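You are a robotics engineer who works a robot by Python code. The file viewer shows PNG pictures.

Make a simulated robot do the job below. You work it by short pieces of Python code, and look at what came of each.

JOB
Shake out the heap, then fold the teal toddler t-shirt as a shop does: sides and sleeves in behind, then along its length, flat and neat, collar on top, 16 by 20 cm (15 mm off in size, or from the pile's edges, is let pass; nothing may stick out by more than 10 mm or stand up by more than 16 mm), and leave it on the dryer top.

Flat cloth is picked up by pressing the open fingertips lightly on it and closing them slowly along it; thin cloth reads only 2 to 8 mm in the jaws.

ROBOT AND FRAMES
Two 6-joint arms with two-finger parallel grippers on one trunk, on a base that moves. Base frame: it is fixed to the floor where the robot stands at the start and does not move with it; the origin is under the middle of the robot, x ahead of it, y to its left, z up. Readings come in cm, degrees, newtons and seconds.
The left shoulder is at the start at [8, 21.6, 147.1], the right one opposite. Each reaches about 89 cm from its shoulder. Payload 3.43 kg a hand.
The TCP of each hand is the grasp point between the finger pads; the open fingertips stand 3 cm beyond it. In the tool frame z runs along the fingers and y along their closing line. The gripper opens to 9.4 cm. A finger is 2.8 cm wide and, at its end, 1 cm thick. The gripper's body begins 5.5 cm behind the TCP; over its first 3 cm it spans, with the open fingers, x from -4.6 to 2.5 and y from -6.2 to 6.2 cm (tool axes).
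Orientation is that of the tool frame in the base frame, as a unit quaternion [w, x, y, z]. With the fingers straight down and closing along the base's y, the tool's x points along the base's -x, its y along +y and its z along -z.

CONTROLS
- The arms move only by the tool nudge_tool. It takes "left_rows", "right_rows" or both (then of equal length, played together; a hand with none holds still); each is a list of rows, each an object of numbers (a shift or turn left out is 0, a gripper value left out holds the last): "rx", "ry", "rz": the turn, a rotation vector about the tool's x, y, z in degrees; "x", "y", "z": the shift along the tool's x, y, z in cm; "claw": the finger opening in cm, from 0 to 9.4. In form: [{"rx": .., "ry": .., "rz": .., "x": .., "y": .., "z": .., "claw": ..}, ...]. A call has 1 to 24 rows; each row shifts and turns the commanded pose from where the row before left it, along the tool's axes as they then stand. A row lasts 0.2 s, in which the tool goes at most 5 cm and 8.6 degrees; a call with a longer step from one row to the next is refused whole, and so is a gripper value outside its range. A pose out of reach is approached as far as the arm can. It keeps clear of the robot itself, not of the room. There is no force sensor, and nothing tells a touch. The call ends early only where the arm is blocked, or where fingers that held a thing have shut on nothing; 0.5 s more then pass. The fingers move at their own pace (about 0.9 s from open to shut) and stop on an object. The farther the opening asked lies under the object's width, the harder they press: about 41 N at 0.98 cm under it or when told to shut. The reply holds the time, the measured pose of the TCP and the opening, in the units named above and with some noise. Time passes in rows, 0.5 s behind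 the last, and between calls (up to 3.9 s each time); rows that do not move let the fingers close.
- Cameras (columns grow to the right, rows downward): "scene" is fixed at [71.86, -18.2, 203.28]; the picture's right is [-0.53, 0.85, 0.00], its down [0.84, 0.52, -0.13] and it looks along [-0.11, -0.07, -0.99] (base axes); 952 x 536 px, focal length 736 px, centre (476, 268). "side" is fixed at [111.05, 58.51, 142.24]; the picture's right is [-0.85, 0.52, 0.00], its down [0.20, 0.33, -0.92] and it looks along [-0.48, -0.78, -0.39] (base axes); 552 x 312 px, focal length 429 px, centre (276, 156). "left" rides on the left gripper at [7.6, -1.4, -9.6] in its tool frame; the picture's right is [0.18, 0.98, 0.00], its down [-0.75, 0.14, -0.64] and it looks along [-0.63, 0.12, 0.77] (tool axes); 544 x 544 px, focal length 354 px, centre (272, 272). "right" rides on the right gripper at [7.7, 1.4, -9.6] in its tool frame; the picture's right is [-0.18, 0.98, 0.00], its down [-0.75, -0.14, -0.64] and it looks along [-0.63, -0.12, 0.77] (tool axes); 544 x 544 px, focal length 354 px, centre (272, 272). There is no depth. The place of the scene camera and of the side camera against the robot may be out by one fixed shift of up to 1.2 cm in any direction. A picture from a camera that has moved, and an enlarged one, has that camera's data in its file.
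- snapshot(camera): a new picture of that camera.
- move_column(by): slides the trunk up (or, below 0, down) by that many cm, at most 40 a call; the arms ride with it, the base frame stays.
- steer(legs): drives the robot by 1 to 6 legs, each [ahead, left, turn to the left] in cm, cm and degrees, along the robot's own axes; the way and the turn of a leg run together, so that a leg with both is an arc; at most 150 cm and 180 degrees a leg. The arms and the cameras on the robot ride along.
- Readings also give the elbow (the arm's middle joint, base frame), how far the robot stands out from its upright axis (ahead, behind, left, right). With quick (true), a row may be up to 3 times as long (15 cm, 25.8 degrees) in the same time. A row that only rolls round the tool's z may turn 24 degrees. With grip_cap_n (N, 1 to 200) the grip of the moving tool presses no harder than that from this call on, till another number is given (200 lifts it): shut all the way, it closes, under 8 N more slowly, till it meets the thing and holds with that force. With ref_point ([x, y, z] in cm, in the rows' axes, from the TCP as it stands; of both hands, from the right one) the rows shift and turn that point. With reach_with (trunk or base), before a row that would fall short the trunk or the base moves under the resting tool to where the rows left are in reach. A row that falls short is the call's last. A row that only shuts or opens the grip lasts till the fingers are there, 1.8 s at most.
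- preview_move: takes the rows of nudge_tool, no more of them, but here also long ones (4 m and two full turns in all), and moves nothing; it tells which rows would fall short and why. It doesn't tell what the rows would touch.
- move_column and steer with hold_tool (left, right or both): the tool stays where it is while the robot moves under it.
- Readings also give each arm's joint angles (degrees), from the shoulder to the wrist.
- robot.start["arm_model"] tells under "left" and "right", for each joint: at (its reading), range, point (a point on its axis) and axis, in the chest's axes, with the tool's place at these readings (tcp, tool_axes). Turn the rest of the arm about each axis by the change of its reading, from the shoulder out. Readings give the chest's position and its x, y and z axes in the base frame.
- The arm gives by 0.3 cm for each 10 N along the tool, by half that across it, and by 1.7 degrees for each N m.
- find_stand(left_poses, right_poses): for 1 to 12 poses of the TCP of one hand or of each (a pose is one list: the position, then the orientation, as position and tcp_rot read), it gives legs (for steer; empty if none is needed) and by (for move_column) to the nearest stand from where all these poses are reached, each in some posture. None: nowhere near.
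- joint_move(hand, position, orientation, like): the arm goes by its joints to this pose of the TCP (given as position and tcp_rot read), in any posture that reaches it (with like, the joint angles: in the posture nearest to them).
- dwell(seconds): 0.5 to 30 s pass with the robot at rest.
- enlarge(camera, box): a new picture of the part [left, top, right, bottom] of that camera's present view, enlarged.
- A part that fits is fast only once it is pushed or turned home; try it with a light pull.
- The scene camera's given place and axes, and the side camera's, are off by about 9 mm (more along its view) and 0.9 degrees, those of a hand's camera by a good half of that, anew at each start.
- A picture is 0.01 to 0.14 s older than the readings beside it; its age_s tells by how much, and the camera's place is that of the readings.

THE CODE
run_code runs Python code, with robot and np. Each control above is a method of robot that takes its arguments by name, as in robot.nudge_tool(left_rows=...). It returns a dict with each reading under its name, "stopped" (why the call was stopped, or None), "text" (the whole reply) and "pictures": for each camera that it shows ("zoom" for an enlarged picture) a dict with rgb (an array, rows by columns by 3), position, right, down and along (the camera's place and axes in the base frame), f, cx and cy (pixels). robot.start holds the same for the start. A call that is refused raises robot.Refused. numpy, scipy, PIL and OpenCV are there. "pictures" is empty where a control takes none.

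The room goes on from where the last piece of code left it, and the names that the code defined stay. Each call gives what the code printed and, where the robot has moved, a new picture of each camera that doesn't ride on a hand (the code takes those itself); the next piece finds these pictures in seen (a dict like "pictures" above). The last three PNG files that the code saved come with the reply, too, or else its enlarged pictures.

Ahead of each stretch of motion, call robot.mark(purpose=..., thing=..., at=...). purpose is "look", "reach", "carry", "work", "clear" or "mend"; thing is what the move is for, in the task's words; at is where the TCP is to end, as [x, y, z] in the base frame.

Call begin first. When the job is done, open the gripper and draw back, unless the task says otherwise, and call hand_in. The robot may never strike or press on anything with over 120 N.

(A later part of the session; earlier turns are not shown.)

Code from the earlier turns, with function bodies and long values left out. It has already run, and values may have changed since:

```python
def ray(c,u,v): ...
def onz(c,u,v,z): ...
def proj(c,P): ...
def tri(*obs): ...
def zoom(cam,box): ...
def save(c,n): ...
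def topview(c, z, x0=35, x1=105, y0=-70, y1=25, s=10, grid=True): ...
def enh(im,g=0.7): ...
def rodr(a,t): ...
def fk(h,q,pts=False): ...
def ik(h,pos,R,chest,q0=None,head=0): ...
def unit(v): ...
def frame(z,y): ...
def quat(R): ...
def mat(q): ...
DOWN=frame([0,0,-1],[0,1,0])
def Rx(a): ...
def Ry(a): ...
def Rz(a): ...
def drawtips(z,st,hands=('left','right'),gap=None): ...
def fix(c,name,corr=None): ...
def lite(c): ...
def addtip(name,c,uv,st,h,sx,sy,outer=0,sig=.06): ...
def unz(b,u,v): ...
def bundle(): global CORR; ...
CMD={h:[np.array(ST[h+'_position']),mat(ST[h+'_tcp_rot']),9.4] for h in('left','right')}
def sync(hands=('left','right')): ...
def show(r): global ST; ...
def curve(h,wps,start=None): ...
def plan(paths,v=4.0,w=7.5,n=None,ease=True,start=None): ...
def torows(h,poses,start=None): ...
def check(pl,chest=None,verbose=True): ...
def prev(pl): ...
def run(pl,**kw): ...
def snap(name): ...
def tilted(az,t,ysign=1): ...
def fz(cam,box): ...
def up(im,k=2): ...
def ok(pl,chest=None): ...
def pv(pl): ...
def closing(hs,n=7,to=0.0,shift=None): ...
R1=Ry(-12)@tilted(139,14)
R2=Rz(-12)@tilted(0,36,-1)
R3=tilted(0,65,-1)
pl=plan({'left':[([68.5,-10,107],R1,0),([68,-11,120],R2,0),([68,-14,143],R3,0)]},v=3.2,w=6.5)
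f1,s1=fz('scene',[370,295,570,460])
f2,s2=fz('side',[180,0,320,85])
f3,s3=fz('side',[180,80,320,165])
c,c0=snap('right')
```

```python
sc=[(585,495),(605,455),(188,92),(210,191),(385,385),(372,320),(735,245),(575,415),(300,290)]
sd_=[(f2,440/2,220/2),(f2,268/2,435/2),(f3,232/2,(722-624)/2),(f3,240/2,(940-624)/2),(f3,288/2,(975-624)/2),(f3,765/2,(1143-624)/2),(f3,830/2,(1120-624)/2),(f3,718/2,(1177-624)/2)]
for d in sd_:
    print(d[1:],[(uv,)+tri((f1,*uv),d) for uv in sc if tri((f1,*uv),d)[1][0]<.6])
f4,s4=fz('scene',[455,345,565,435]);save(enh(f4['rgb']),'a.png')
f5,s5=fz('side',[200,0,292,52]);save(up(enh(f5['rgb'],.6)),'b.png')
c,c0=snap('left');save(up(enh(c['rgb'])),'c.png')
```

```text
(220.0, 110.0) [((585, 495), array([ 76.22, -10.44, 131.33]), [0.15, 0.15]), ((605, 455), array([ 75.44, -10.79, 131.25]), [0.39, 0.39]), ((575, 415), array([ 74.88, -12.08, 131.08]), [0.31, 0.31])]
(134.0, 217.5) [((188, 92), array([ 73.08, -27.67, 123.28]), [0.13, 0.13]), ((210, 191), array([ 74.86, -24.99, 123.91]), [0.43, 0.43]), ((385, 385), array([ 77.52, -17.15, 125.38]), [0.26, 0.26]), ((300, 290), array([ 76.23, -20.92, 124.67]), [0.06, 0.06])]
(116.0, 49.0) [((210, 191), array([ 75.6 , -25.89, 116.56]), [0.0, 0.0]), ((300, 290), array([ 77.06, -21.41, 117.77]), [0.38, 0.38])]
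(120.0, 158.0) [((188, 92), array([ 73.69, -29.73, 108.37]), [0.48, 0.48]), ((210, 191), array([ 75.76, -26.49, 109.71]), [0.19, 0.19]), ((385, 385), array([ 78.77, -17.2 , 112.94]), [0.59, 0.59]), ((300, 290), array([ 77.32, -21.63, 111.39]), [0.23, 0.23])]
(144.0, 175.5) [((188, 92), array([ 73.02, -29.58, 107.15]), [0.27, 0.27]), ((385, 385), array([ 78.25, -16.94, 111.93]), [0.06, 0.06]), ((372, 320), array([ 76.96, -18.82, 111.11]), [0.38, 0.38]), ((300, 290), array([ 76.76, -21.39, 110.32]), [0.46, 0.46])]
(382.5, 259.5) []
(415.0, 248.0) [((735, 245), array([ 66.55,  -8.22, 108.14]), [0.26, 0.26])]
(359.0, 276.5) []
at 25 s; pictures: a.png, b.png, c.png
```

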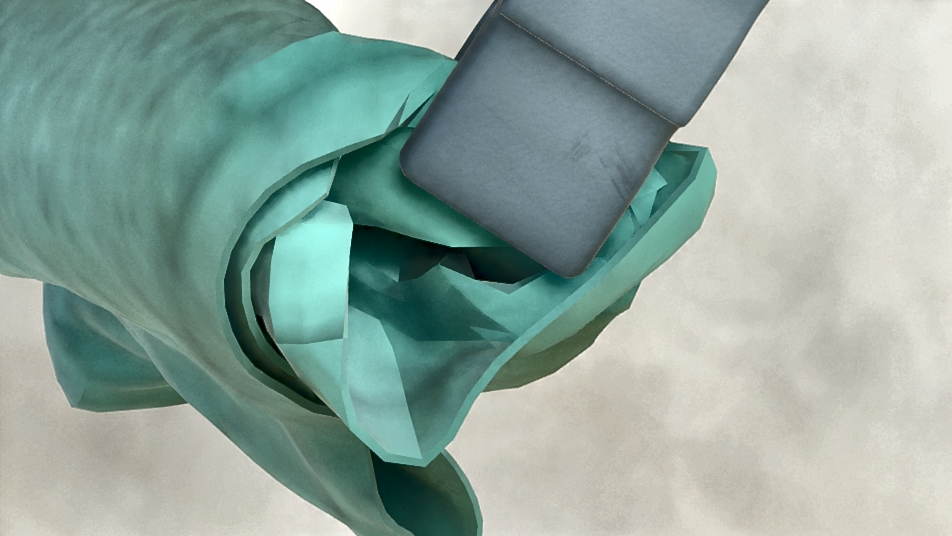

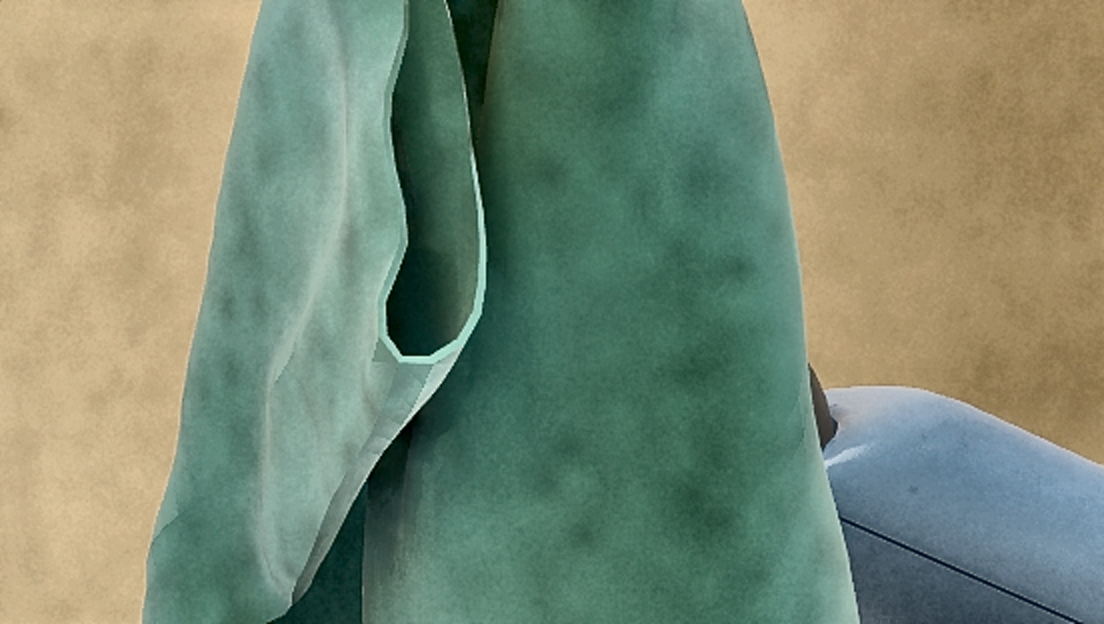

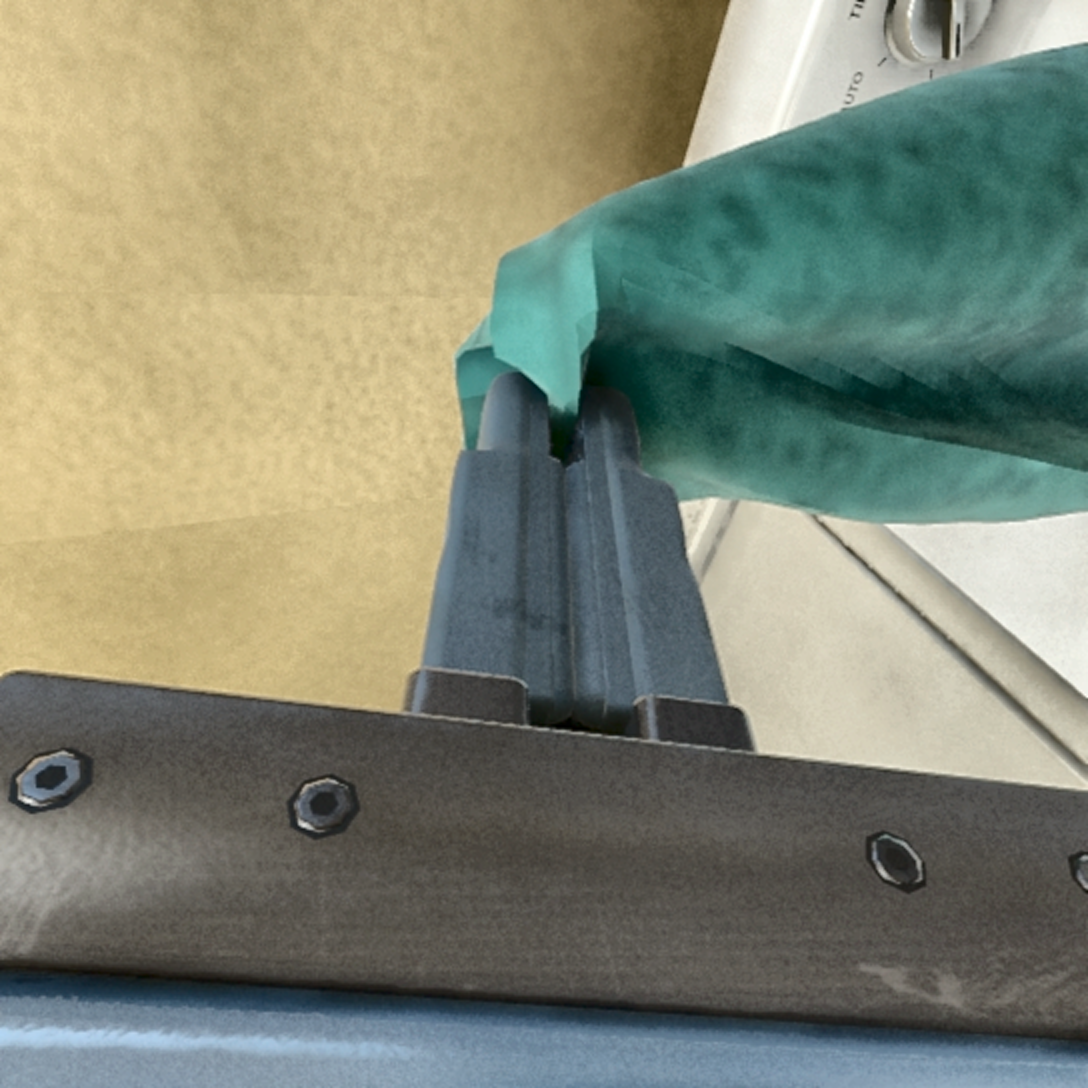

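```python
def camback(az,t):
    # fingers tilted t toward az, camera on the trailing side
    return Rz(az)@Ry(-t)@DOWN
Rr=camback(60,42);pr=np.array([58,-42,126.])
pl=plan({'right':[([54,-45.5,113],camback(25,28),8),(pr,Rr,6.5)]},v=4,w=7.5)
robot.mark(purpose='reach',thing='second hem corner of the t-shirt',at=list(pr))
g=ok(pl) and pv(pl)
p0,R3,_=CMD['left']
seq=[(0,0,6),(0,0,-5),(0,0,6),(0,0,-5),(0,0,6),(0,0,-5),(0,0,-5)]
tl=[72,52,72,52,72,55,55]
sh={'left':[(p0+np.array(d),tilted(0,t,-1),0) for d,t in zip(seq,tl)]}
g2=ok(sh)
if g and g2:
    r=run(pl)
    c,cR1=snap('right');save(up(c['rgb']),'a.png')
```

```text
right 11 rows; short: [(7, 0.2), (8, 1.3), (9, 2.2), (10, 2.6)] q end [  19.    9.  135.   51. -115.  -43.] max dq 7
left 7 rows; short: [] q end [ -24.   28.  134.  -20. -109.   97.] max dq 9
at 25 s; pictures: none, as the robot has not moved
```

```python
Rr=camback(52,52);pr=np.array([60,-42,124.])
pl=plan({'right':[([55,-45.5,112],camback(25,30),8),(pr,Rr,6.5)]},v=4,w=7.5)
robot.mark(purpose='reach',thing='second hem corner of the t-shirt',at=list(pr))
if ok(pl) and pv(pl):
    r=run(pl)
    c,cR1=snap('right');save(up(enh(c['rgb'])),'a.png')
```

```text
right 11 rows; short: [] q end [  21.    7.  132.   52. -108.  -41.] max dq 7
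every row is in reach
t 27.8 stopped None chest [12.59, -22.08, 150.69]
  left [ 68.   -13.92 142.96] gap 0.43 err [ 0.    0.08 -0.04] [-0.   0.   0.1] q [-25.0, 30.5, 0.0, 137.5, -23.3, -104.1, 95.2]
  right [ 60.   -41.96 124.01] gap 6.59 err [-0.    0.04  0.01] [ 0.   0.2 -0.2] q [20.5, 6.6, 0.0, 132.4, 52.1, -108.0, -41.0]
at 28 s; pictures: scene, side, a.png
```

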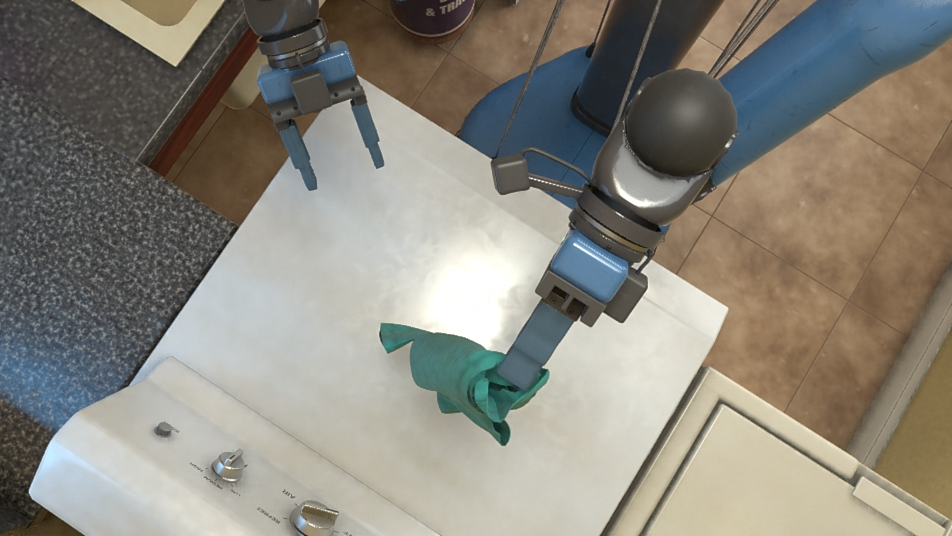

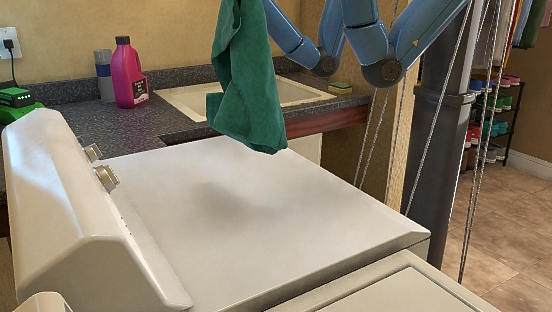

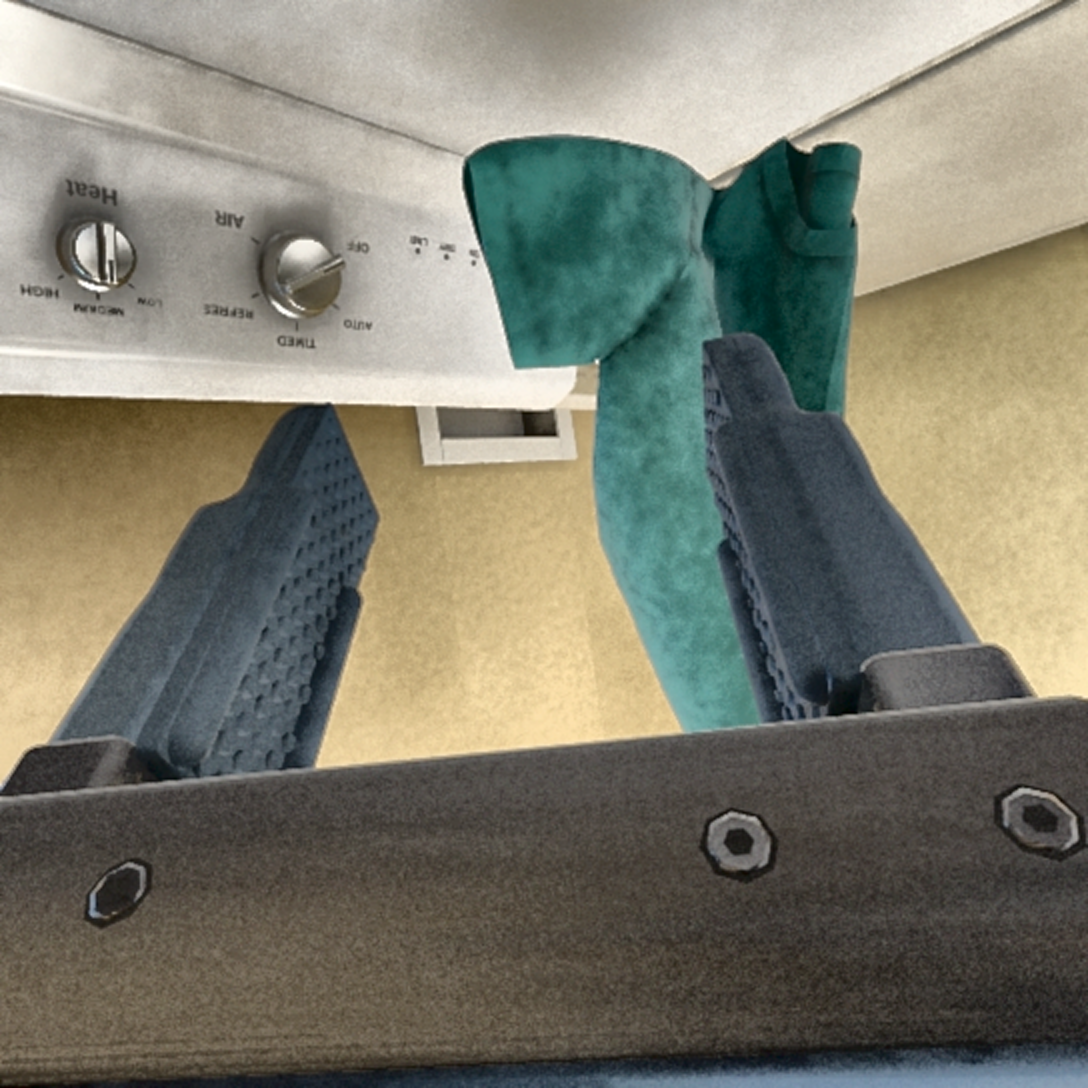

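```python
p0,R3,_=CMD['left']
seq=[(0,0,6),(0,0,-6),(0,0,6),(0,0,-6),(0,0,6),(0,0,-6),(0,0,-6)]
tl=[72,52,72,52,72,55,55]
sh={'left':[(p0+np.array(d),tilted(0,t,-1),0) for d,t in zip(seq,tl)]}
robot.mark(purpose='work',thing='shake out the t-shirt',at=list(p0+[0,0,-6]))
if ok(sh):
    r=run(sh,quick=True)
```

```text
left 7 rows; short: [] q end [ -24.   27.  134.  -20. -107.   98.] max dq 10
t 31.0 stopped None chest [12.57, -22.09, 150.69]
  left [ 67.99 -13.91 137.06] gap 0.43 err [-0.01  0.09  0.06] [-0.1 -0.1 -0.1] q [-23.6, 26.7, 0.0, 134.4, -20.0, -107.2, 97.9]
  right [ 59.98 -41.98 123.98] gap 6.59 err [-0.02  0.02 -0.02] [ 0.   0.1 -0.4] q [20.5, 6.5, 0.0, 132.4, 52.1, -107.9, -41.0]
at 31 s; pictures: scene, side
```

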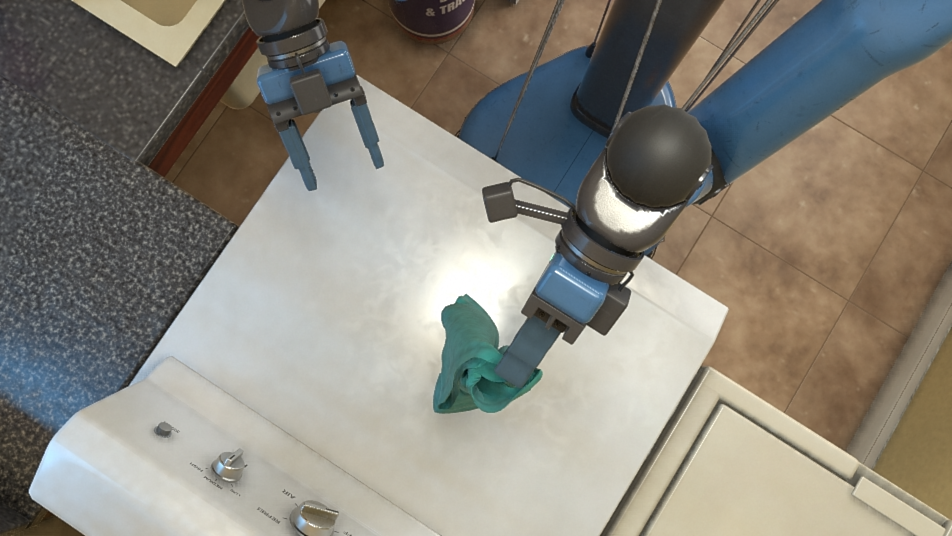

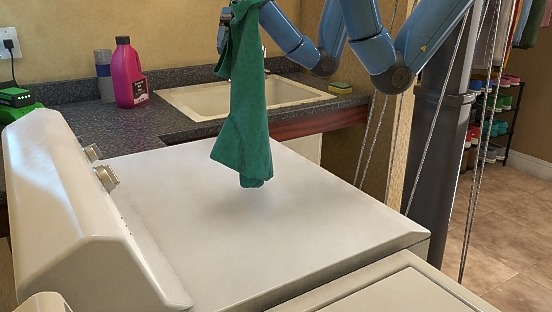

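```python
f1,s1=fz('scene',[390,310,570,460]);save(enh(f1['rgb']),'a.png')
f2,s2=fz('side',[180,0,320,85]);f3,s3=fz('side',[180,85,320,170])
save(np.vstack([up(enh(f2['rgb'],.6)),up(enh(f3['rgb'],.6))]),'b.png')
c,c0=snap('right');c2,c20=snap('left');save(np.hstack([c['rgb'][::-1,::-1],c2['rgb']]),'c.png')
```

```text
at 32 s; pictures: a.png, b.png, c.png
```

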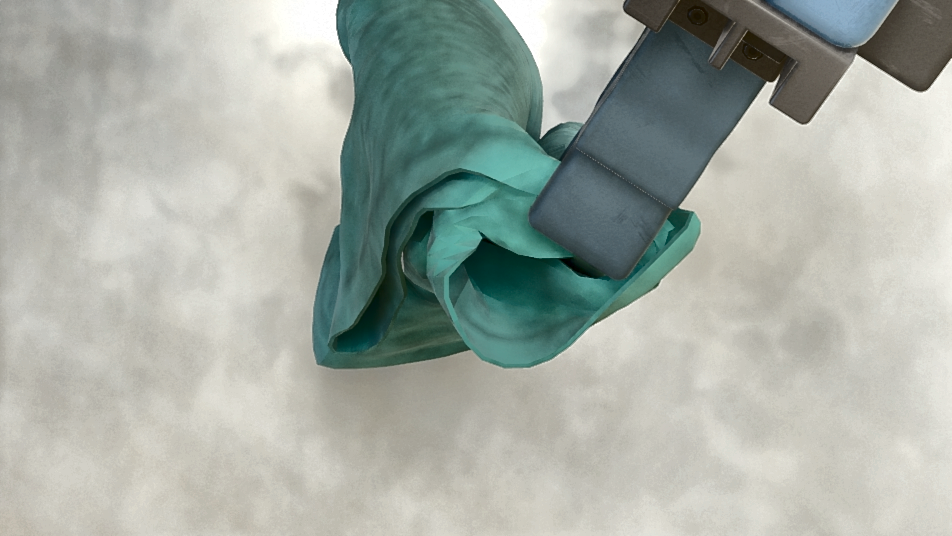

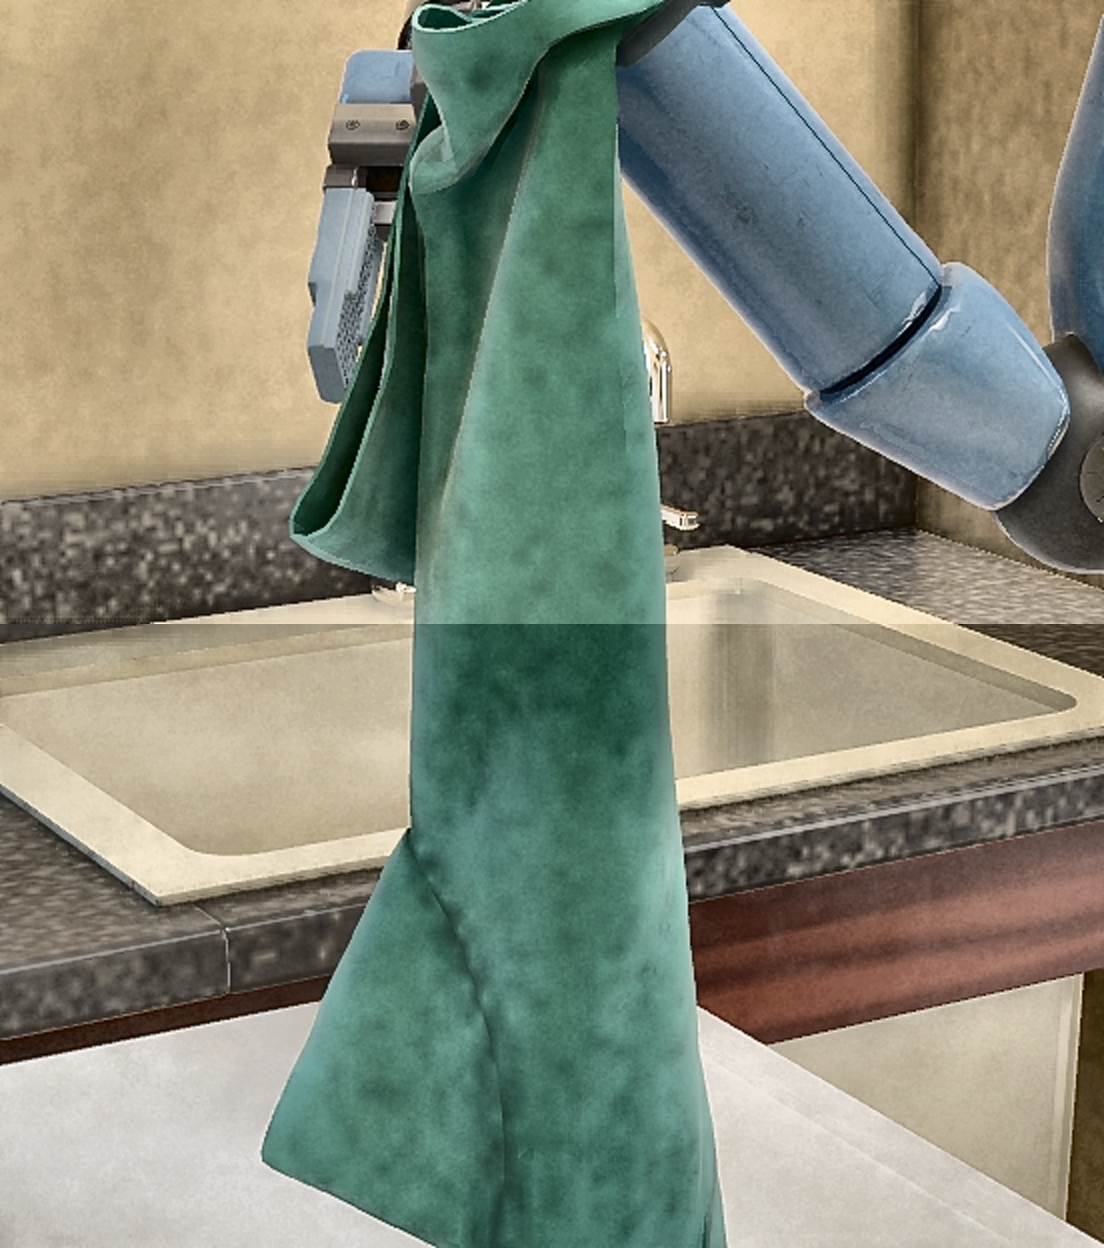

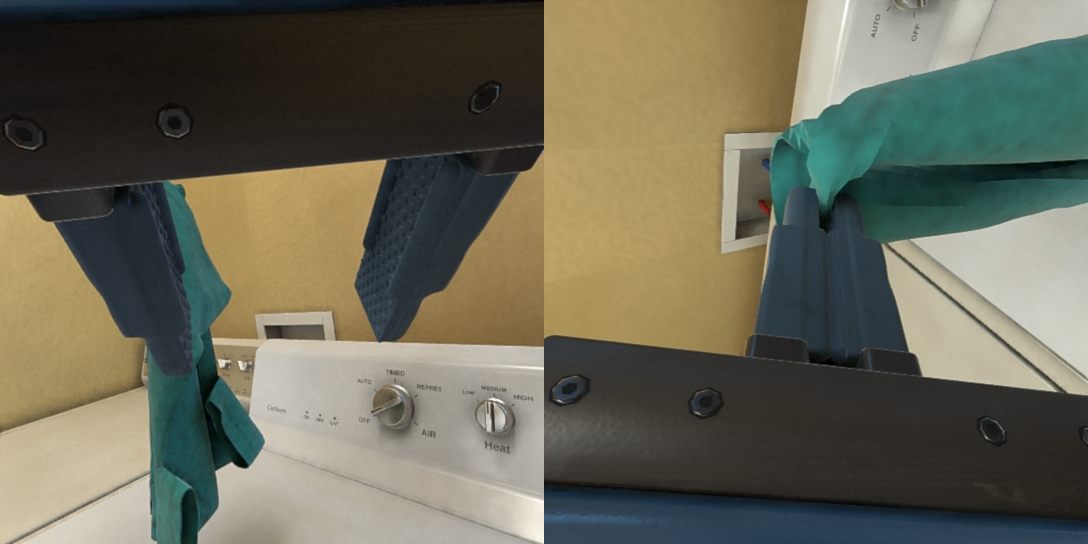

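```python
f1,s1=fz('scene',[420,340,560,425]);save(enh(f1['rgb']),'a.png')
f2,s2=fz('side',[170,0,320,90]);save(up(enh(f2['rgb'],.6)),'b.png')
f3,s3=fz('right',[280,180,440,340]);save(up(enh(f3['rgb'])),'c.png')
r=robot.snapshot(camera='side');print(r['text'])
```

```text
taken
at 32 s; pictures: a.png, b.png, c.png
```

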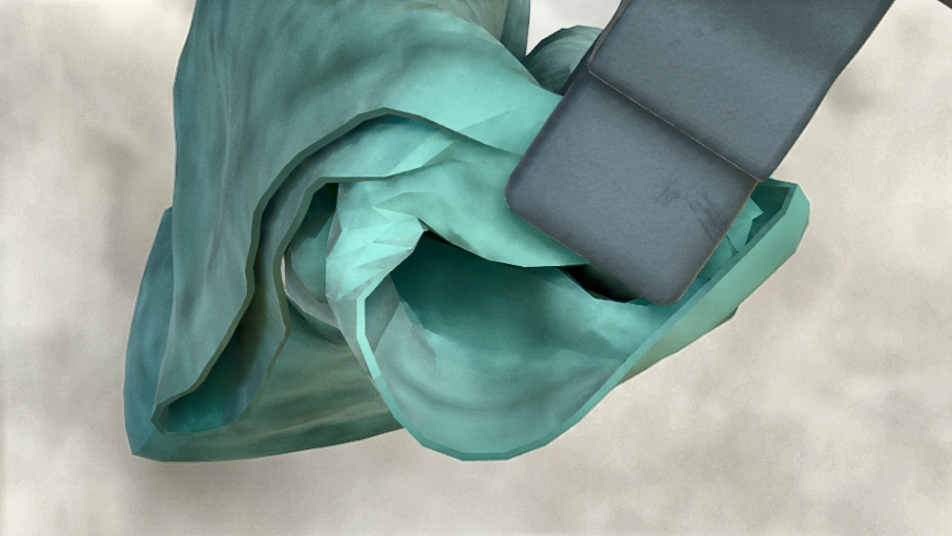

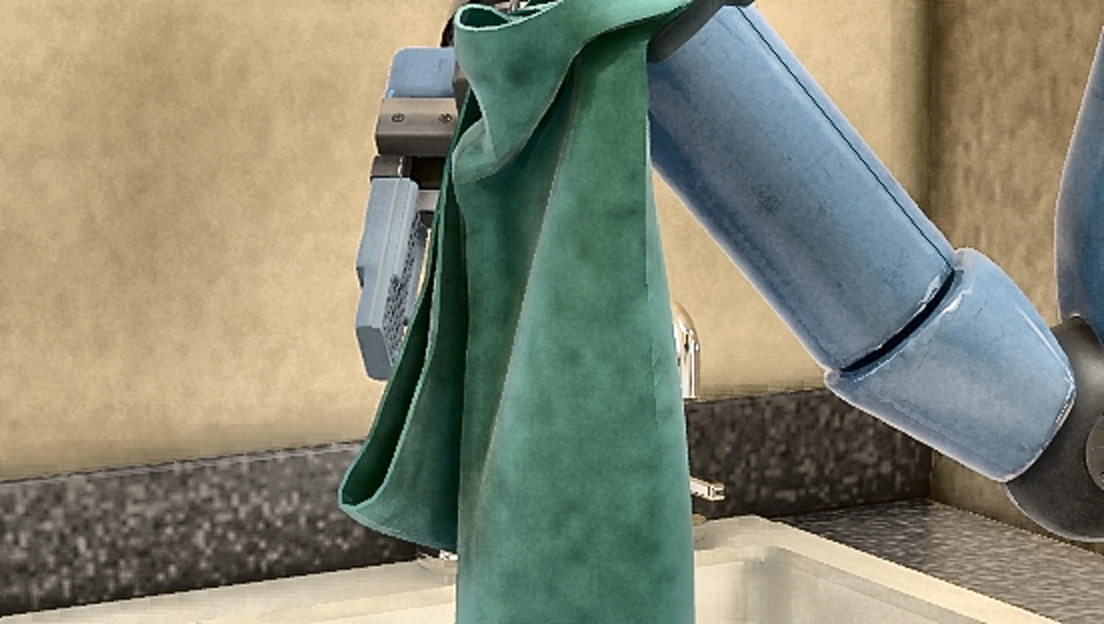

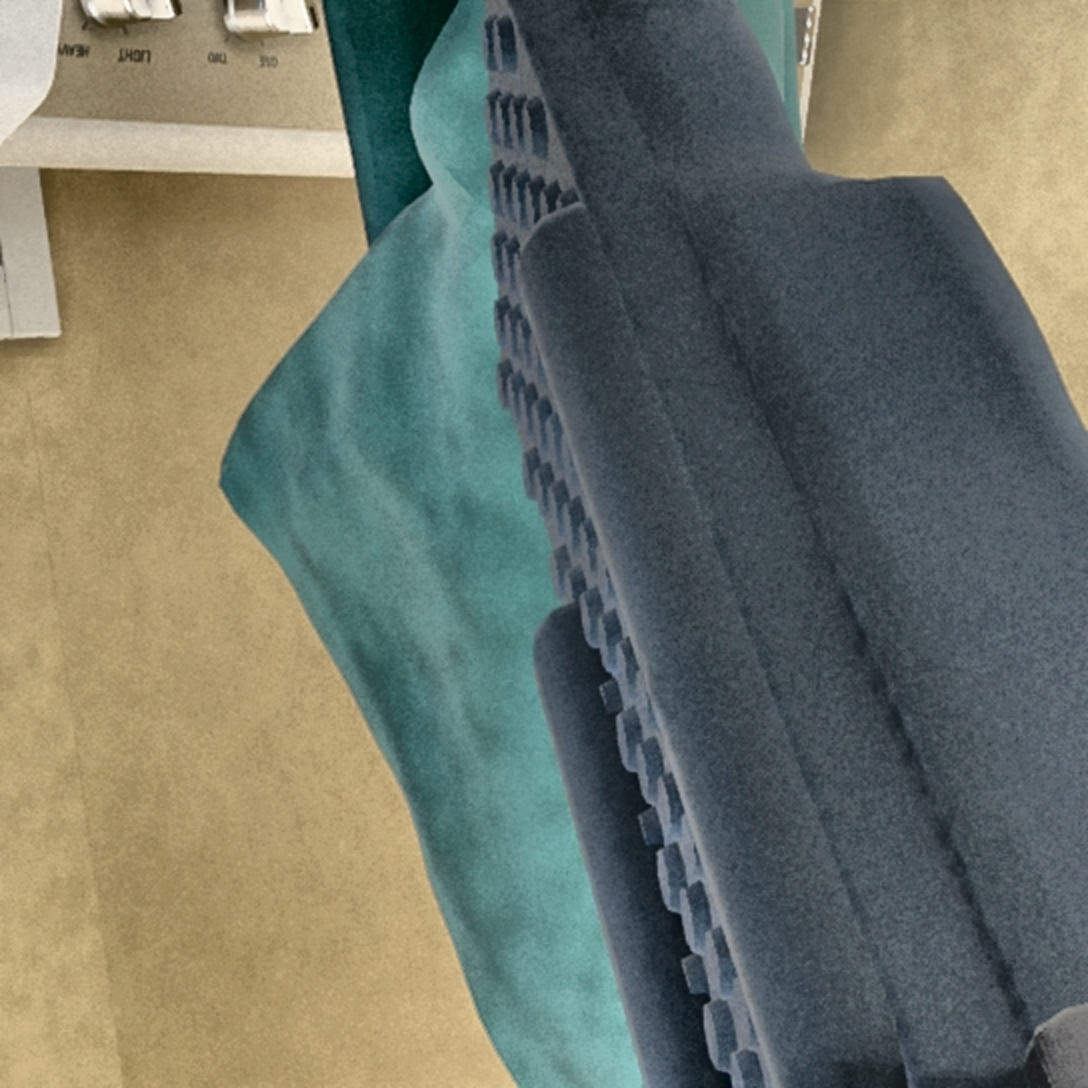

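```python
print(tri((f1,155,415),(f2,340/2,503/2),(f3,220/2,485/2)))
print(tri((f1,155,415),(f2,340/2,503/2)))
def match(ca,uv,cb,poly):
    best=None
    poly=np.array(poly,float)
    for i in range(len(poly)-1):
        for t in np.linspace(0,1,30):
            q=poly[i]*(1-t)+poly[i+1]*t
            X,e=tri((ca,*uv),(cb,*q))
            if best is None or e[0]<best[1]:best=(X,e[0])
    return best
# hem edges: side picture points against the hand camera's outline / scene lines
out_r=np.array([(220,485),(290,580),(410,800),(440,920),(515,1085)])/2
fr_s=[(155,415),(195,385),(247,300),(255,215),(300,160),(380,110)]
bk_s=[(165,432),(235,425),(265,380),(290,330),(283,255),(315,185)]
for uv in [(360,455),(385,400),(410,330),(435,230),(460,110)]:
    uv=np.array(uv)/2;print('front',match(f2,uv,f3,out_r),match(f2,uv,f1,fr_s))
for uv in [(380,492),(395,455),(425,385),(440,250)]:
    uv=np.array(uv)/2;print('back',match(f2,uv,f1,bk_s))
ss=np.array([(220,470),(260,385),(370,245),(430,190)])/2
for uv in [(370,527),(410,545),(450,555)]:
    print('seam',match(f2,np.array(uv)/2,f3,ss))
```

```text
(array([ 76.98, -17.64, 122.93]), [0.08, 0.23, 0.24])
(array([ 77.02, -17.74, 122.71]), [0.05, 0.05])
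front (array([ 77.03, -16.32, 124.28]), 0.01) (array([ 76.48, -17.56, 124.02]), 0.01)
front (array([ 76.21, -16.32, 125.7 ]), 0.01) (array([ 75.7 , -17.43, 125.47]), 0.0)
front (array([ 75.28, -16.49, 127.44]), 0.02) (array([ 74.84, -17.44, 127.28]), 0.0)
front (array([ 74.25, -16.82, 129.97]), 0.0) (array([ 73.86, -17.65, 129.85]), 0.01)
front (array([ 73.53, -16.47, 133.06]), 0.01) (array([ 72.78, -17.99, 132.9 ]), 0.0)
back (array([ 76.4 , -16.56, 123.16]), 0.01)
back (array([ 75.91, -16.5 , 124.14]), 0.0)
back (array([ 74.87, -16.56, 125.93]), 0.0)
back (array([ 74.15, -16.77, 129.44]), 0.0)
seam (array([ 76.48, -17.17, 122.09]), 0.01)
seam (array([ 74.91, -17.97, 121.24]), 0.01)
seam (array([ 73.25, -18.86, 120.57]), 0.02)
at 32 s; pictures: none, as the robot has not moved
```

```python
def attip(tip,R): return np.array(tip,float)-3*R[:,2]
tipL=np.array([71,-12,136.])
wl=[];wr=[]
for f in (.5,1):
    R=Rz(-95*f)@tilted(0,55+10*f,-1);t=np.array([70.45,-13.9,135.3])*(1-f)+tipL*f
    wl.append((attip(t,R),R,0))
RB=camback(88,60)
wr=[([63,-38,127],camback(70,58),6),(attip([67,-28,128.5],RB),RB,5)]
pl=plan({'left':wl,'right':wr},v=3,w=6.5)
robot.mark(purpose='reach',thing='second hem corner of the t-shirt',at=list(wr[-1][0]))
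if ok(pl) and pv(pl):
    r=run(pl)
```

```text
left 16 rows; short: [(14, 0.5), (15, 1.1)] q end [  11.   42.   91.   81. -115.   38.] max dq 9
right 16 rows; short: [] q end [   6.   29.  106.   70. -113.  -51.] max dq 2
at 32 s; pictures: none, as the robot has not moved
```

```python
wl=[]
for f in (.5,1):
    R=Rz(-93*f)@tilted(0,55+19*f,-1);t=np.array([70.45,-13.9,135.3])*(1-f)+tipL*f
    wl.append((attip(t,R),R,0))
pl=plan({'left':wl,'right':wr},v=3,w=6.5)
if ok(pl) and pv(pl):
    r=run(pl)
```

```text
left 16 rows; short: [] q end [  12.   40.   90.   87. -112.   37.] max dq 9
right 16 rows; short: [] q end [   6.   29.  106.   70. -113.  -51.] max dq 2
every row is in reach
t 36.9 stopped None chest [12.56, -22.07, 150.69]
  left [ 71.12  -9.12 136.82] gap 0.43 err [-0.03  0.   -0.01] [-0.1 -0.   0.1] q [12.1, 39.5, 0.0, 90.1, 86.8, -111.5, 36.8]
  right [ 66.9  -30.53 129.98] gap 4.91 err [-0.01  0.07 -0.02] [-0.2 -0.1 -0. ] q [5.7, 28.8, 0.0, 105.7, 69.7, -113.1, -50.8]
at 37 s; pictures: scene, side
```

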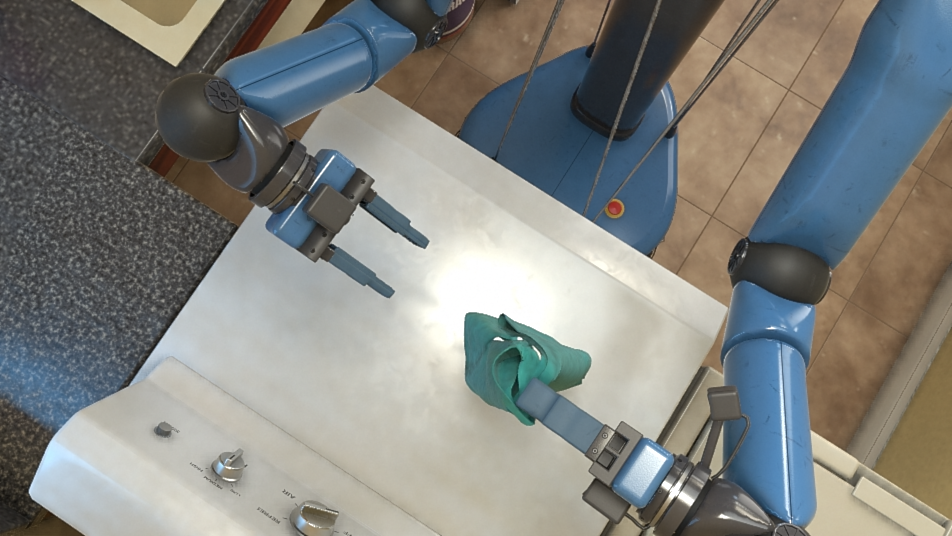

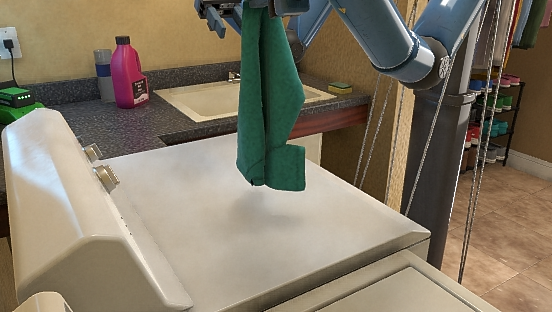

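```python
f1,s1=fz('scene',[380,260,580,440]);save(enh(f1['rgb']),'a.png')
f2,s2=fz('side',[170,0,350,105]);save(up(enh(f2['rgb'],.6)),'b.png')
f3,s3=snap('right');save(up(enh(f3['rgb'])),'c.png')
```

```text
at 38 s; pictures: a.png, b.png, c.png
```

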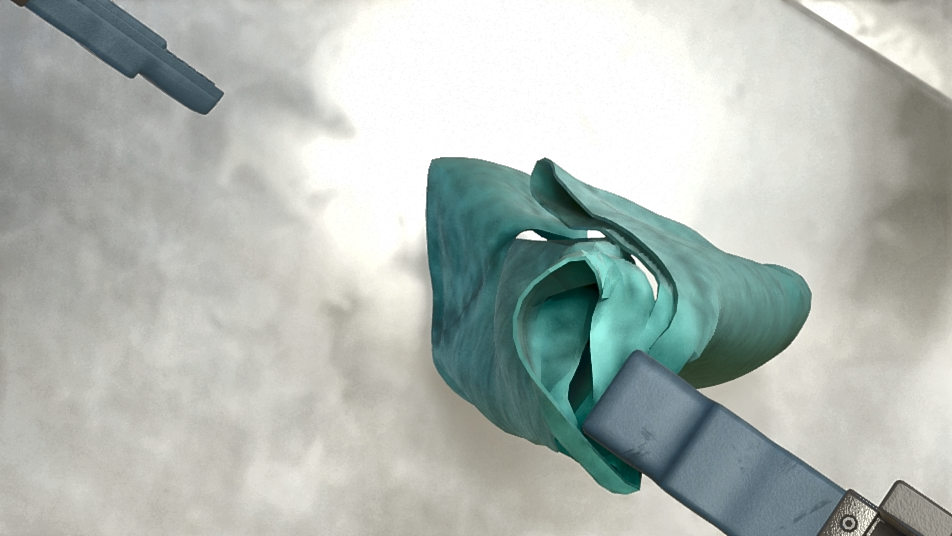

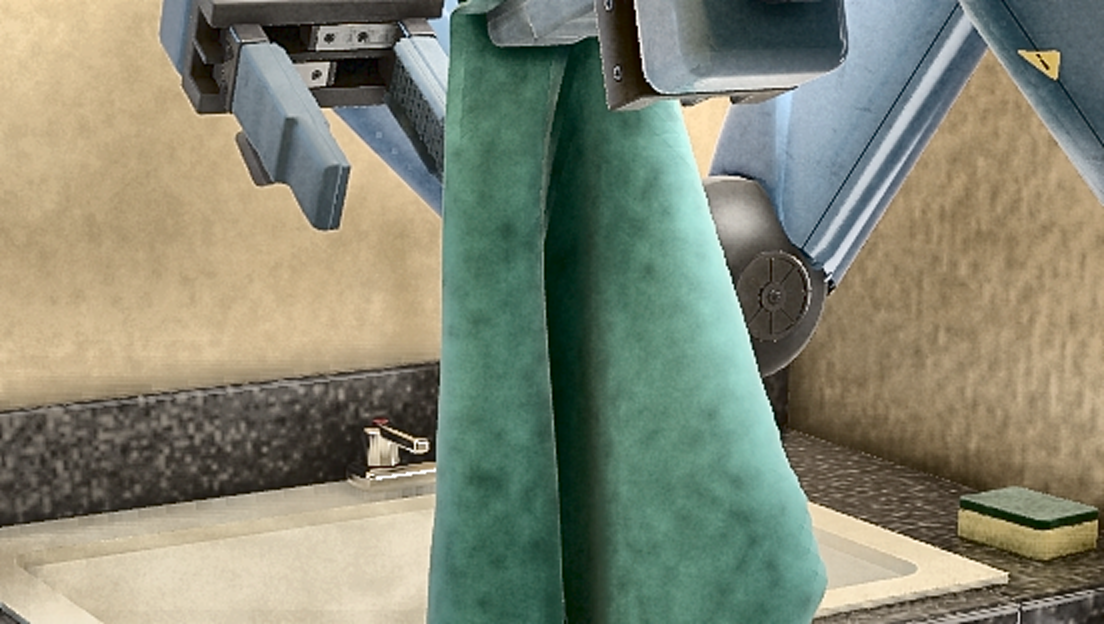

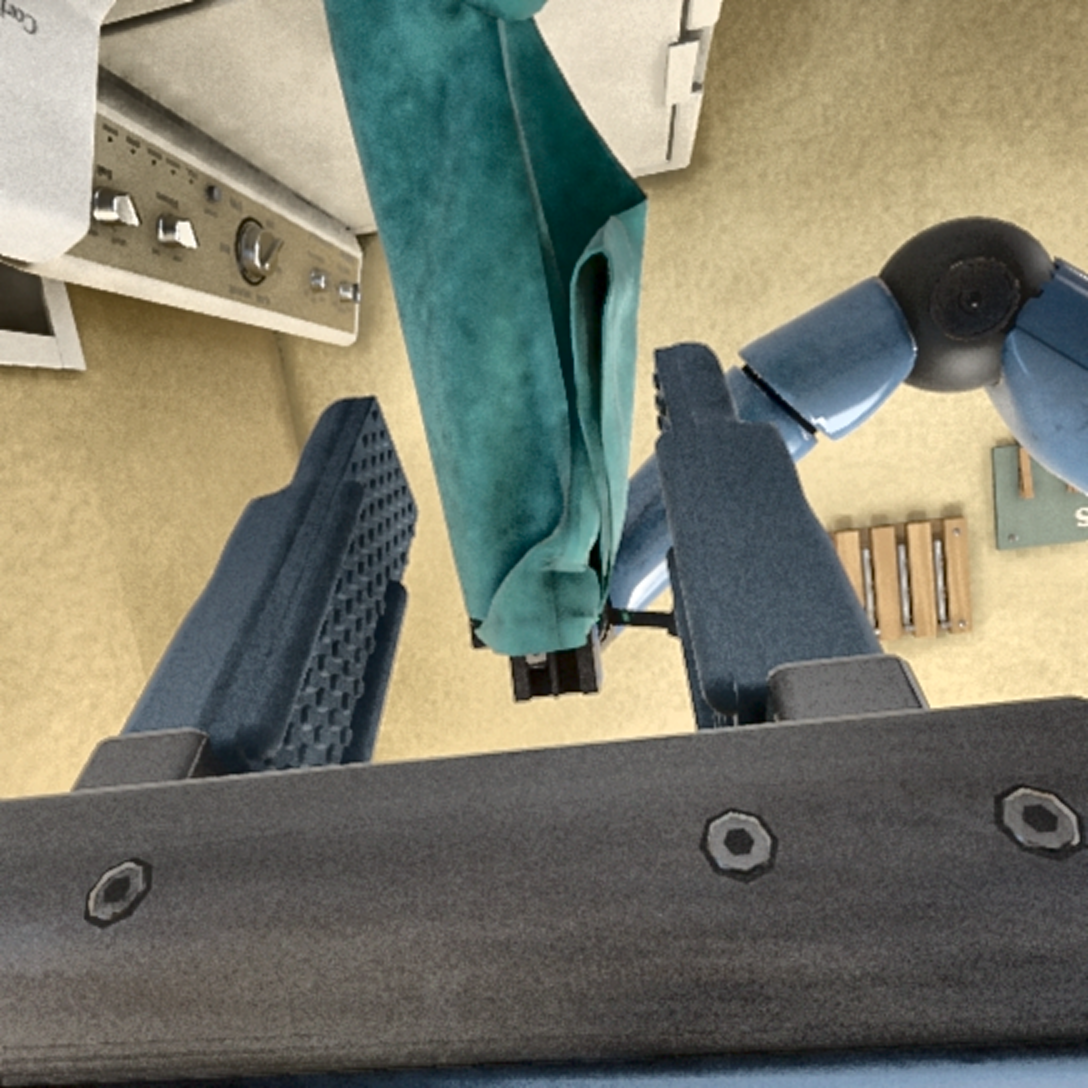

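```python
f1,s1=fz('scene',[380,260,580,440]);f3,s3=fz('right',[240,80,380,220])
save(enh(f1['rgb']),'a.png');save(up(enh(f3['rgb'])),'b.png')
f4,s4=snap('right')
print(tri((f1,545,163),(f4,600/2,248/2)))
fr=[(550,163),(562,190),(610,225),(650,255),(675,290)]
bk=[(533,185),(560,215),(600,232),(640,262)]
for uv in [(608,290),(603,350),(600,420),(606,500)]: print('front',match(f4,np.array(uv)/2,f1,fr))
for uv in [(578,280),(576,350),(580,420)]: print('back',match(f4,np.array(uv)/2,f1,bk))
```

```text
(array([ 65.2 , -17.15, 122.92]), [0.03, 0.03])
front (array([ 65.16, -17.  , 124.22]), 0.01)
front (array([ 65.59, -16.6 , 126.04]), 0.0)
front (array([ 66.03, -16.23, 128.34]), 0.0)
front (array([ 66.19, -16.36, 131.15]), 0.0)
back (array([ 66.23, -14.27, 123.22]), 0.0)
back (array([ 66.52, -16.22, 125.86]), 0.0)
back (array([ 66.73, -16.04, 128.24]), 0.0)
at 38 s; pictures: a.png, b.png
```

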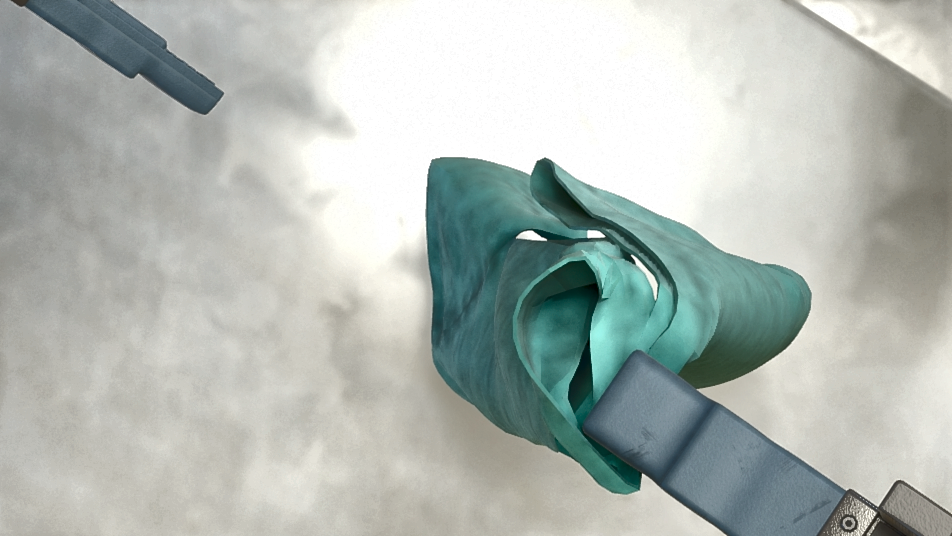

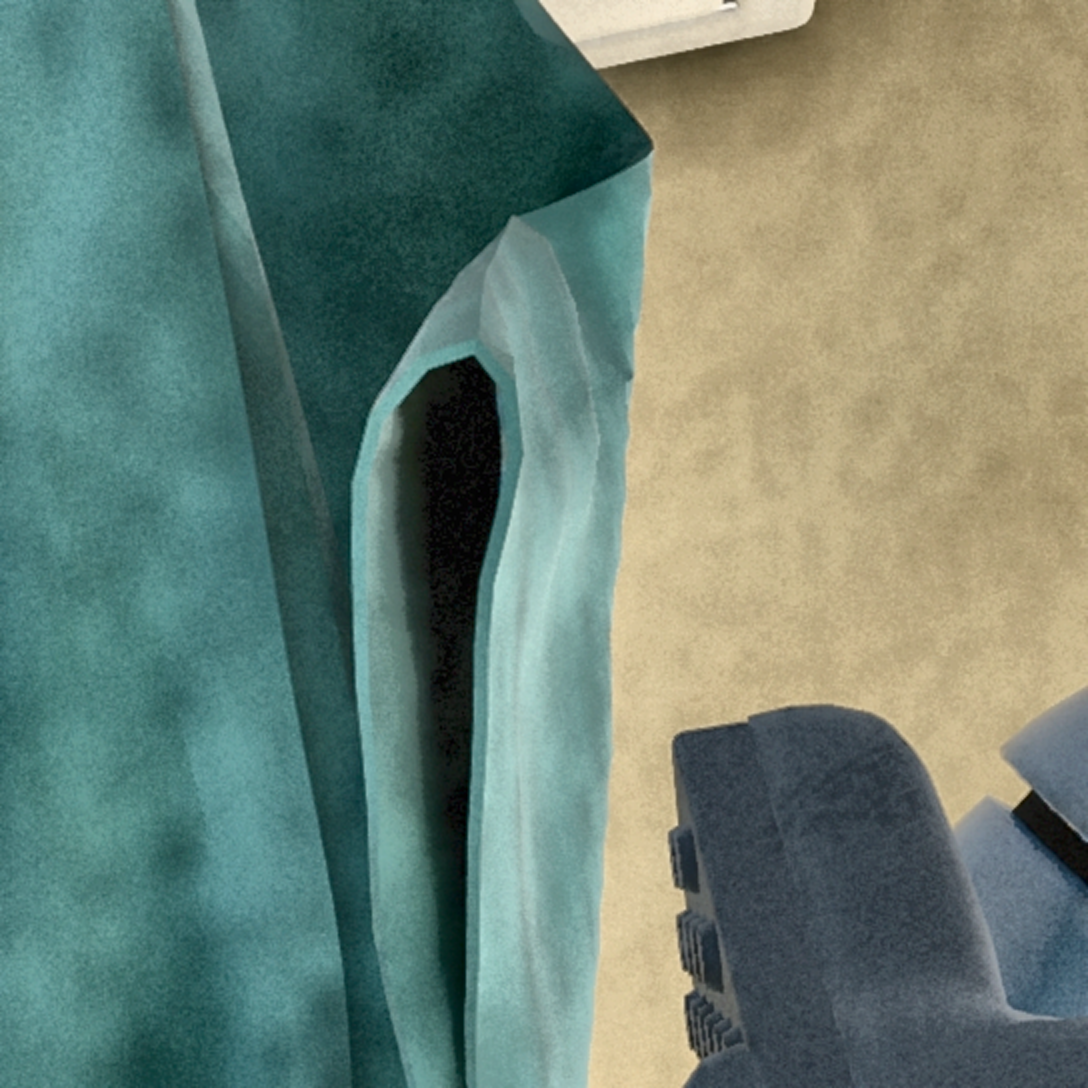

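```python
sl=[(515,240),(550,241),(590,240),(615,245),(635,262)]
for uv in [(530,130),(548,240),(565,370),(572,440)]:
    print('A edge',match(f4,np.array(uv)/2,f1,sl),[onz(f1,*q,124.5).round(1) for q in sl][:0])
print([onz(f1,*q,124.5).round(1) for q in sl])
RB=camback(92,74)
tipB=np.array([65.7,-14.8,124.3])
gB=attip(tipB,RB)
pl=plan({'right':[(gB-5*RB[:,2]+[0,0,.2],RB,3.4),(gB-2*RB[:,2],RB,3.4)]},v=2.5,w=6)
robot.mark(purpose='reach',thing='second hem corner of the t-shirt',at=list(gB))
ok(pl);pv(pl)
```

```text
A edge (array([ 67.11, -15.25, 118.26]), 0.0) []
A edge (array([ 67.05, -14.97, 121.83]), 0.0) []
A edge (array([ 67.12, -14.84, 126.36]), 0.0) []
A edge (array([ 67.23, -14.89, 128.91]), 0.0) []
[array([ 68.2, -16.6, 124.5]), array([ 67.5, -15.5, 124.5]), array([ 66.7, -14.4, 124.5]), array([ 66.4, -13.5, 124.5]), array([ 66.5, -12.6, 124.5])]
right 6 rows; short: [] q end [ -5.  22.  98.  74. -95. -60.] max dq 4
every row is in reach
at 38 s; pictures: scene, side
```

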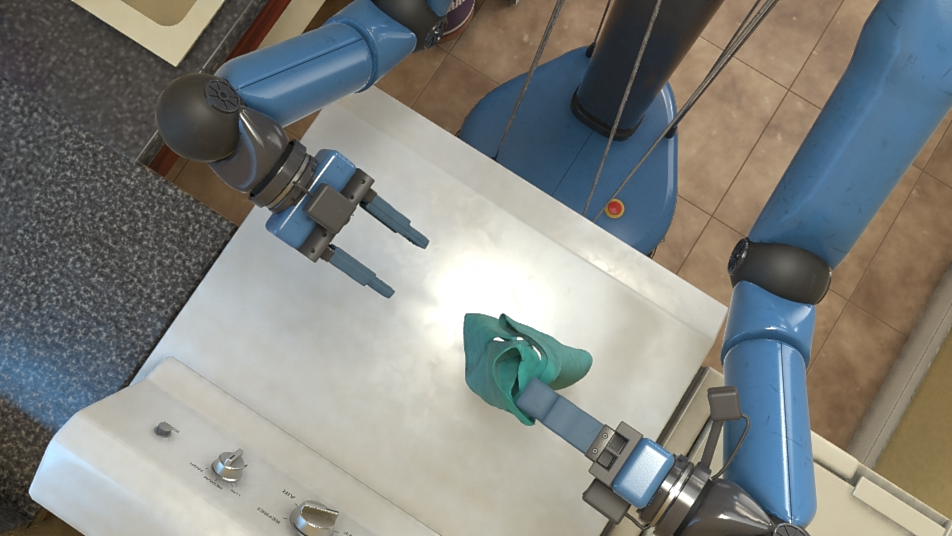

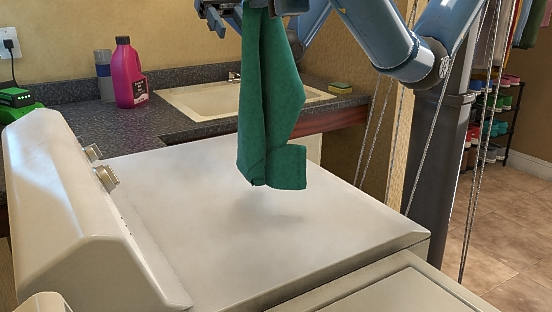

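```python
tipB=np.array([65.3,-14.9,124.4])
gB=attip(tipB,RB)
pl=plan({'right':[(gB-5*RB[:,2]+[0,0,.2],RB,3.2),(gB,RB,3.2)]},v=2.2,w=6)
robot.mark(purpose='reach',thing='second hem corner of the t-shirt',at=list(gB))
if ok(pl) and pv(pl):
    r=run(pl)
    f1,s1=fz('scene',[440,280,580,400]);f3,s3=fz('right',[170,110,370,310])
    save(enh(f1['rgb']),'a.png');save(up(enh(f3['rgb'])),'b.png')
```

```text
right 8 rows; short: [] q end [ -8.  21.  99.  73. -93. -60.] max dq 3
every row is in reach
t 39.7 stopped None chest [12.58, -22.05, 150.69]
  left [ 71.15  -9.1  136.81] gap 0.43 err [-0.    0.02 -0.02] [-0.1 -0.   0.1] q [12.1, 39.5, 0.0, 90.1, 86.8, -111.5, 36.8]
  right [ 65.43 -17.74 125.19] gap 3.2 err [ 0.03  0.04 -0.04] [-0.3  0.1  0.2] q [-7.8, 21.4, 0.0, 98.6, 73.1, -93.5, -59.7]
at 40 s; pictures: scene, side, a.png, b.png
```

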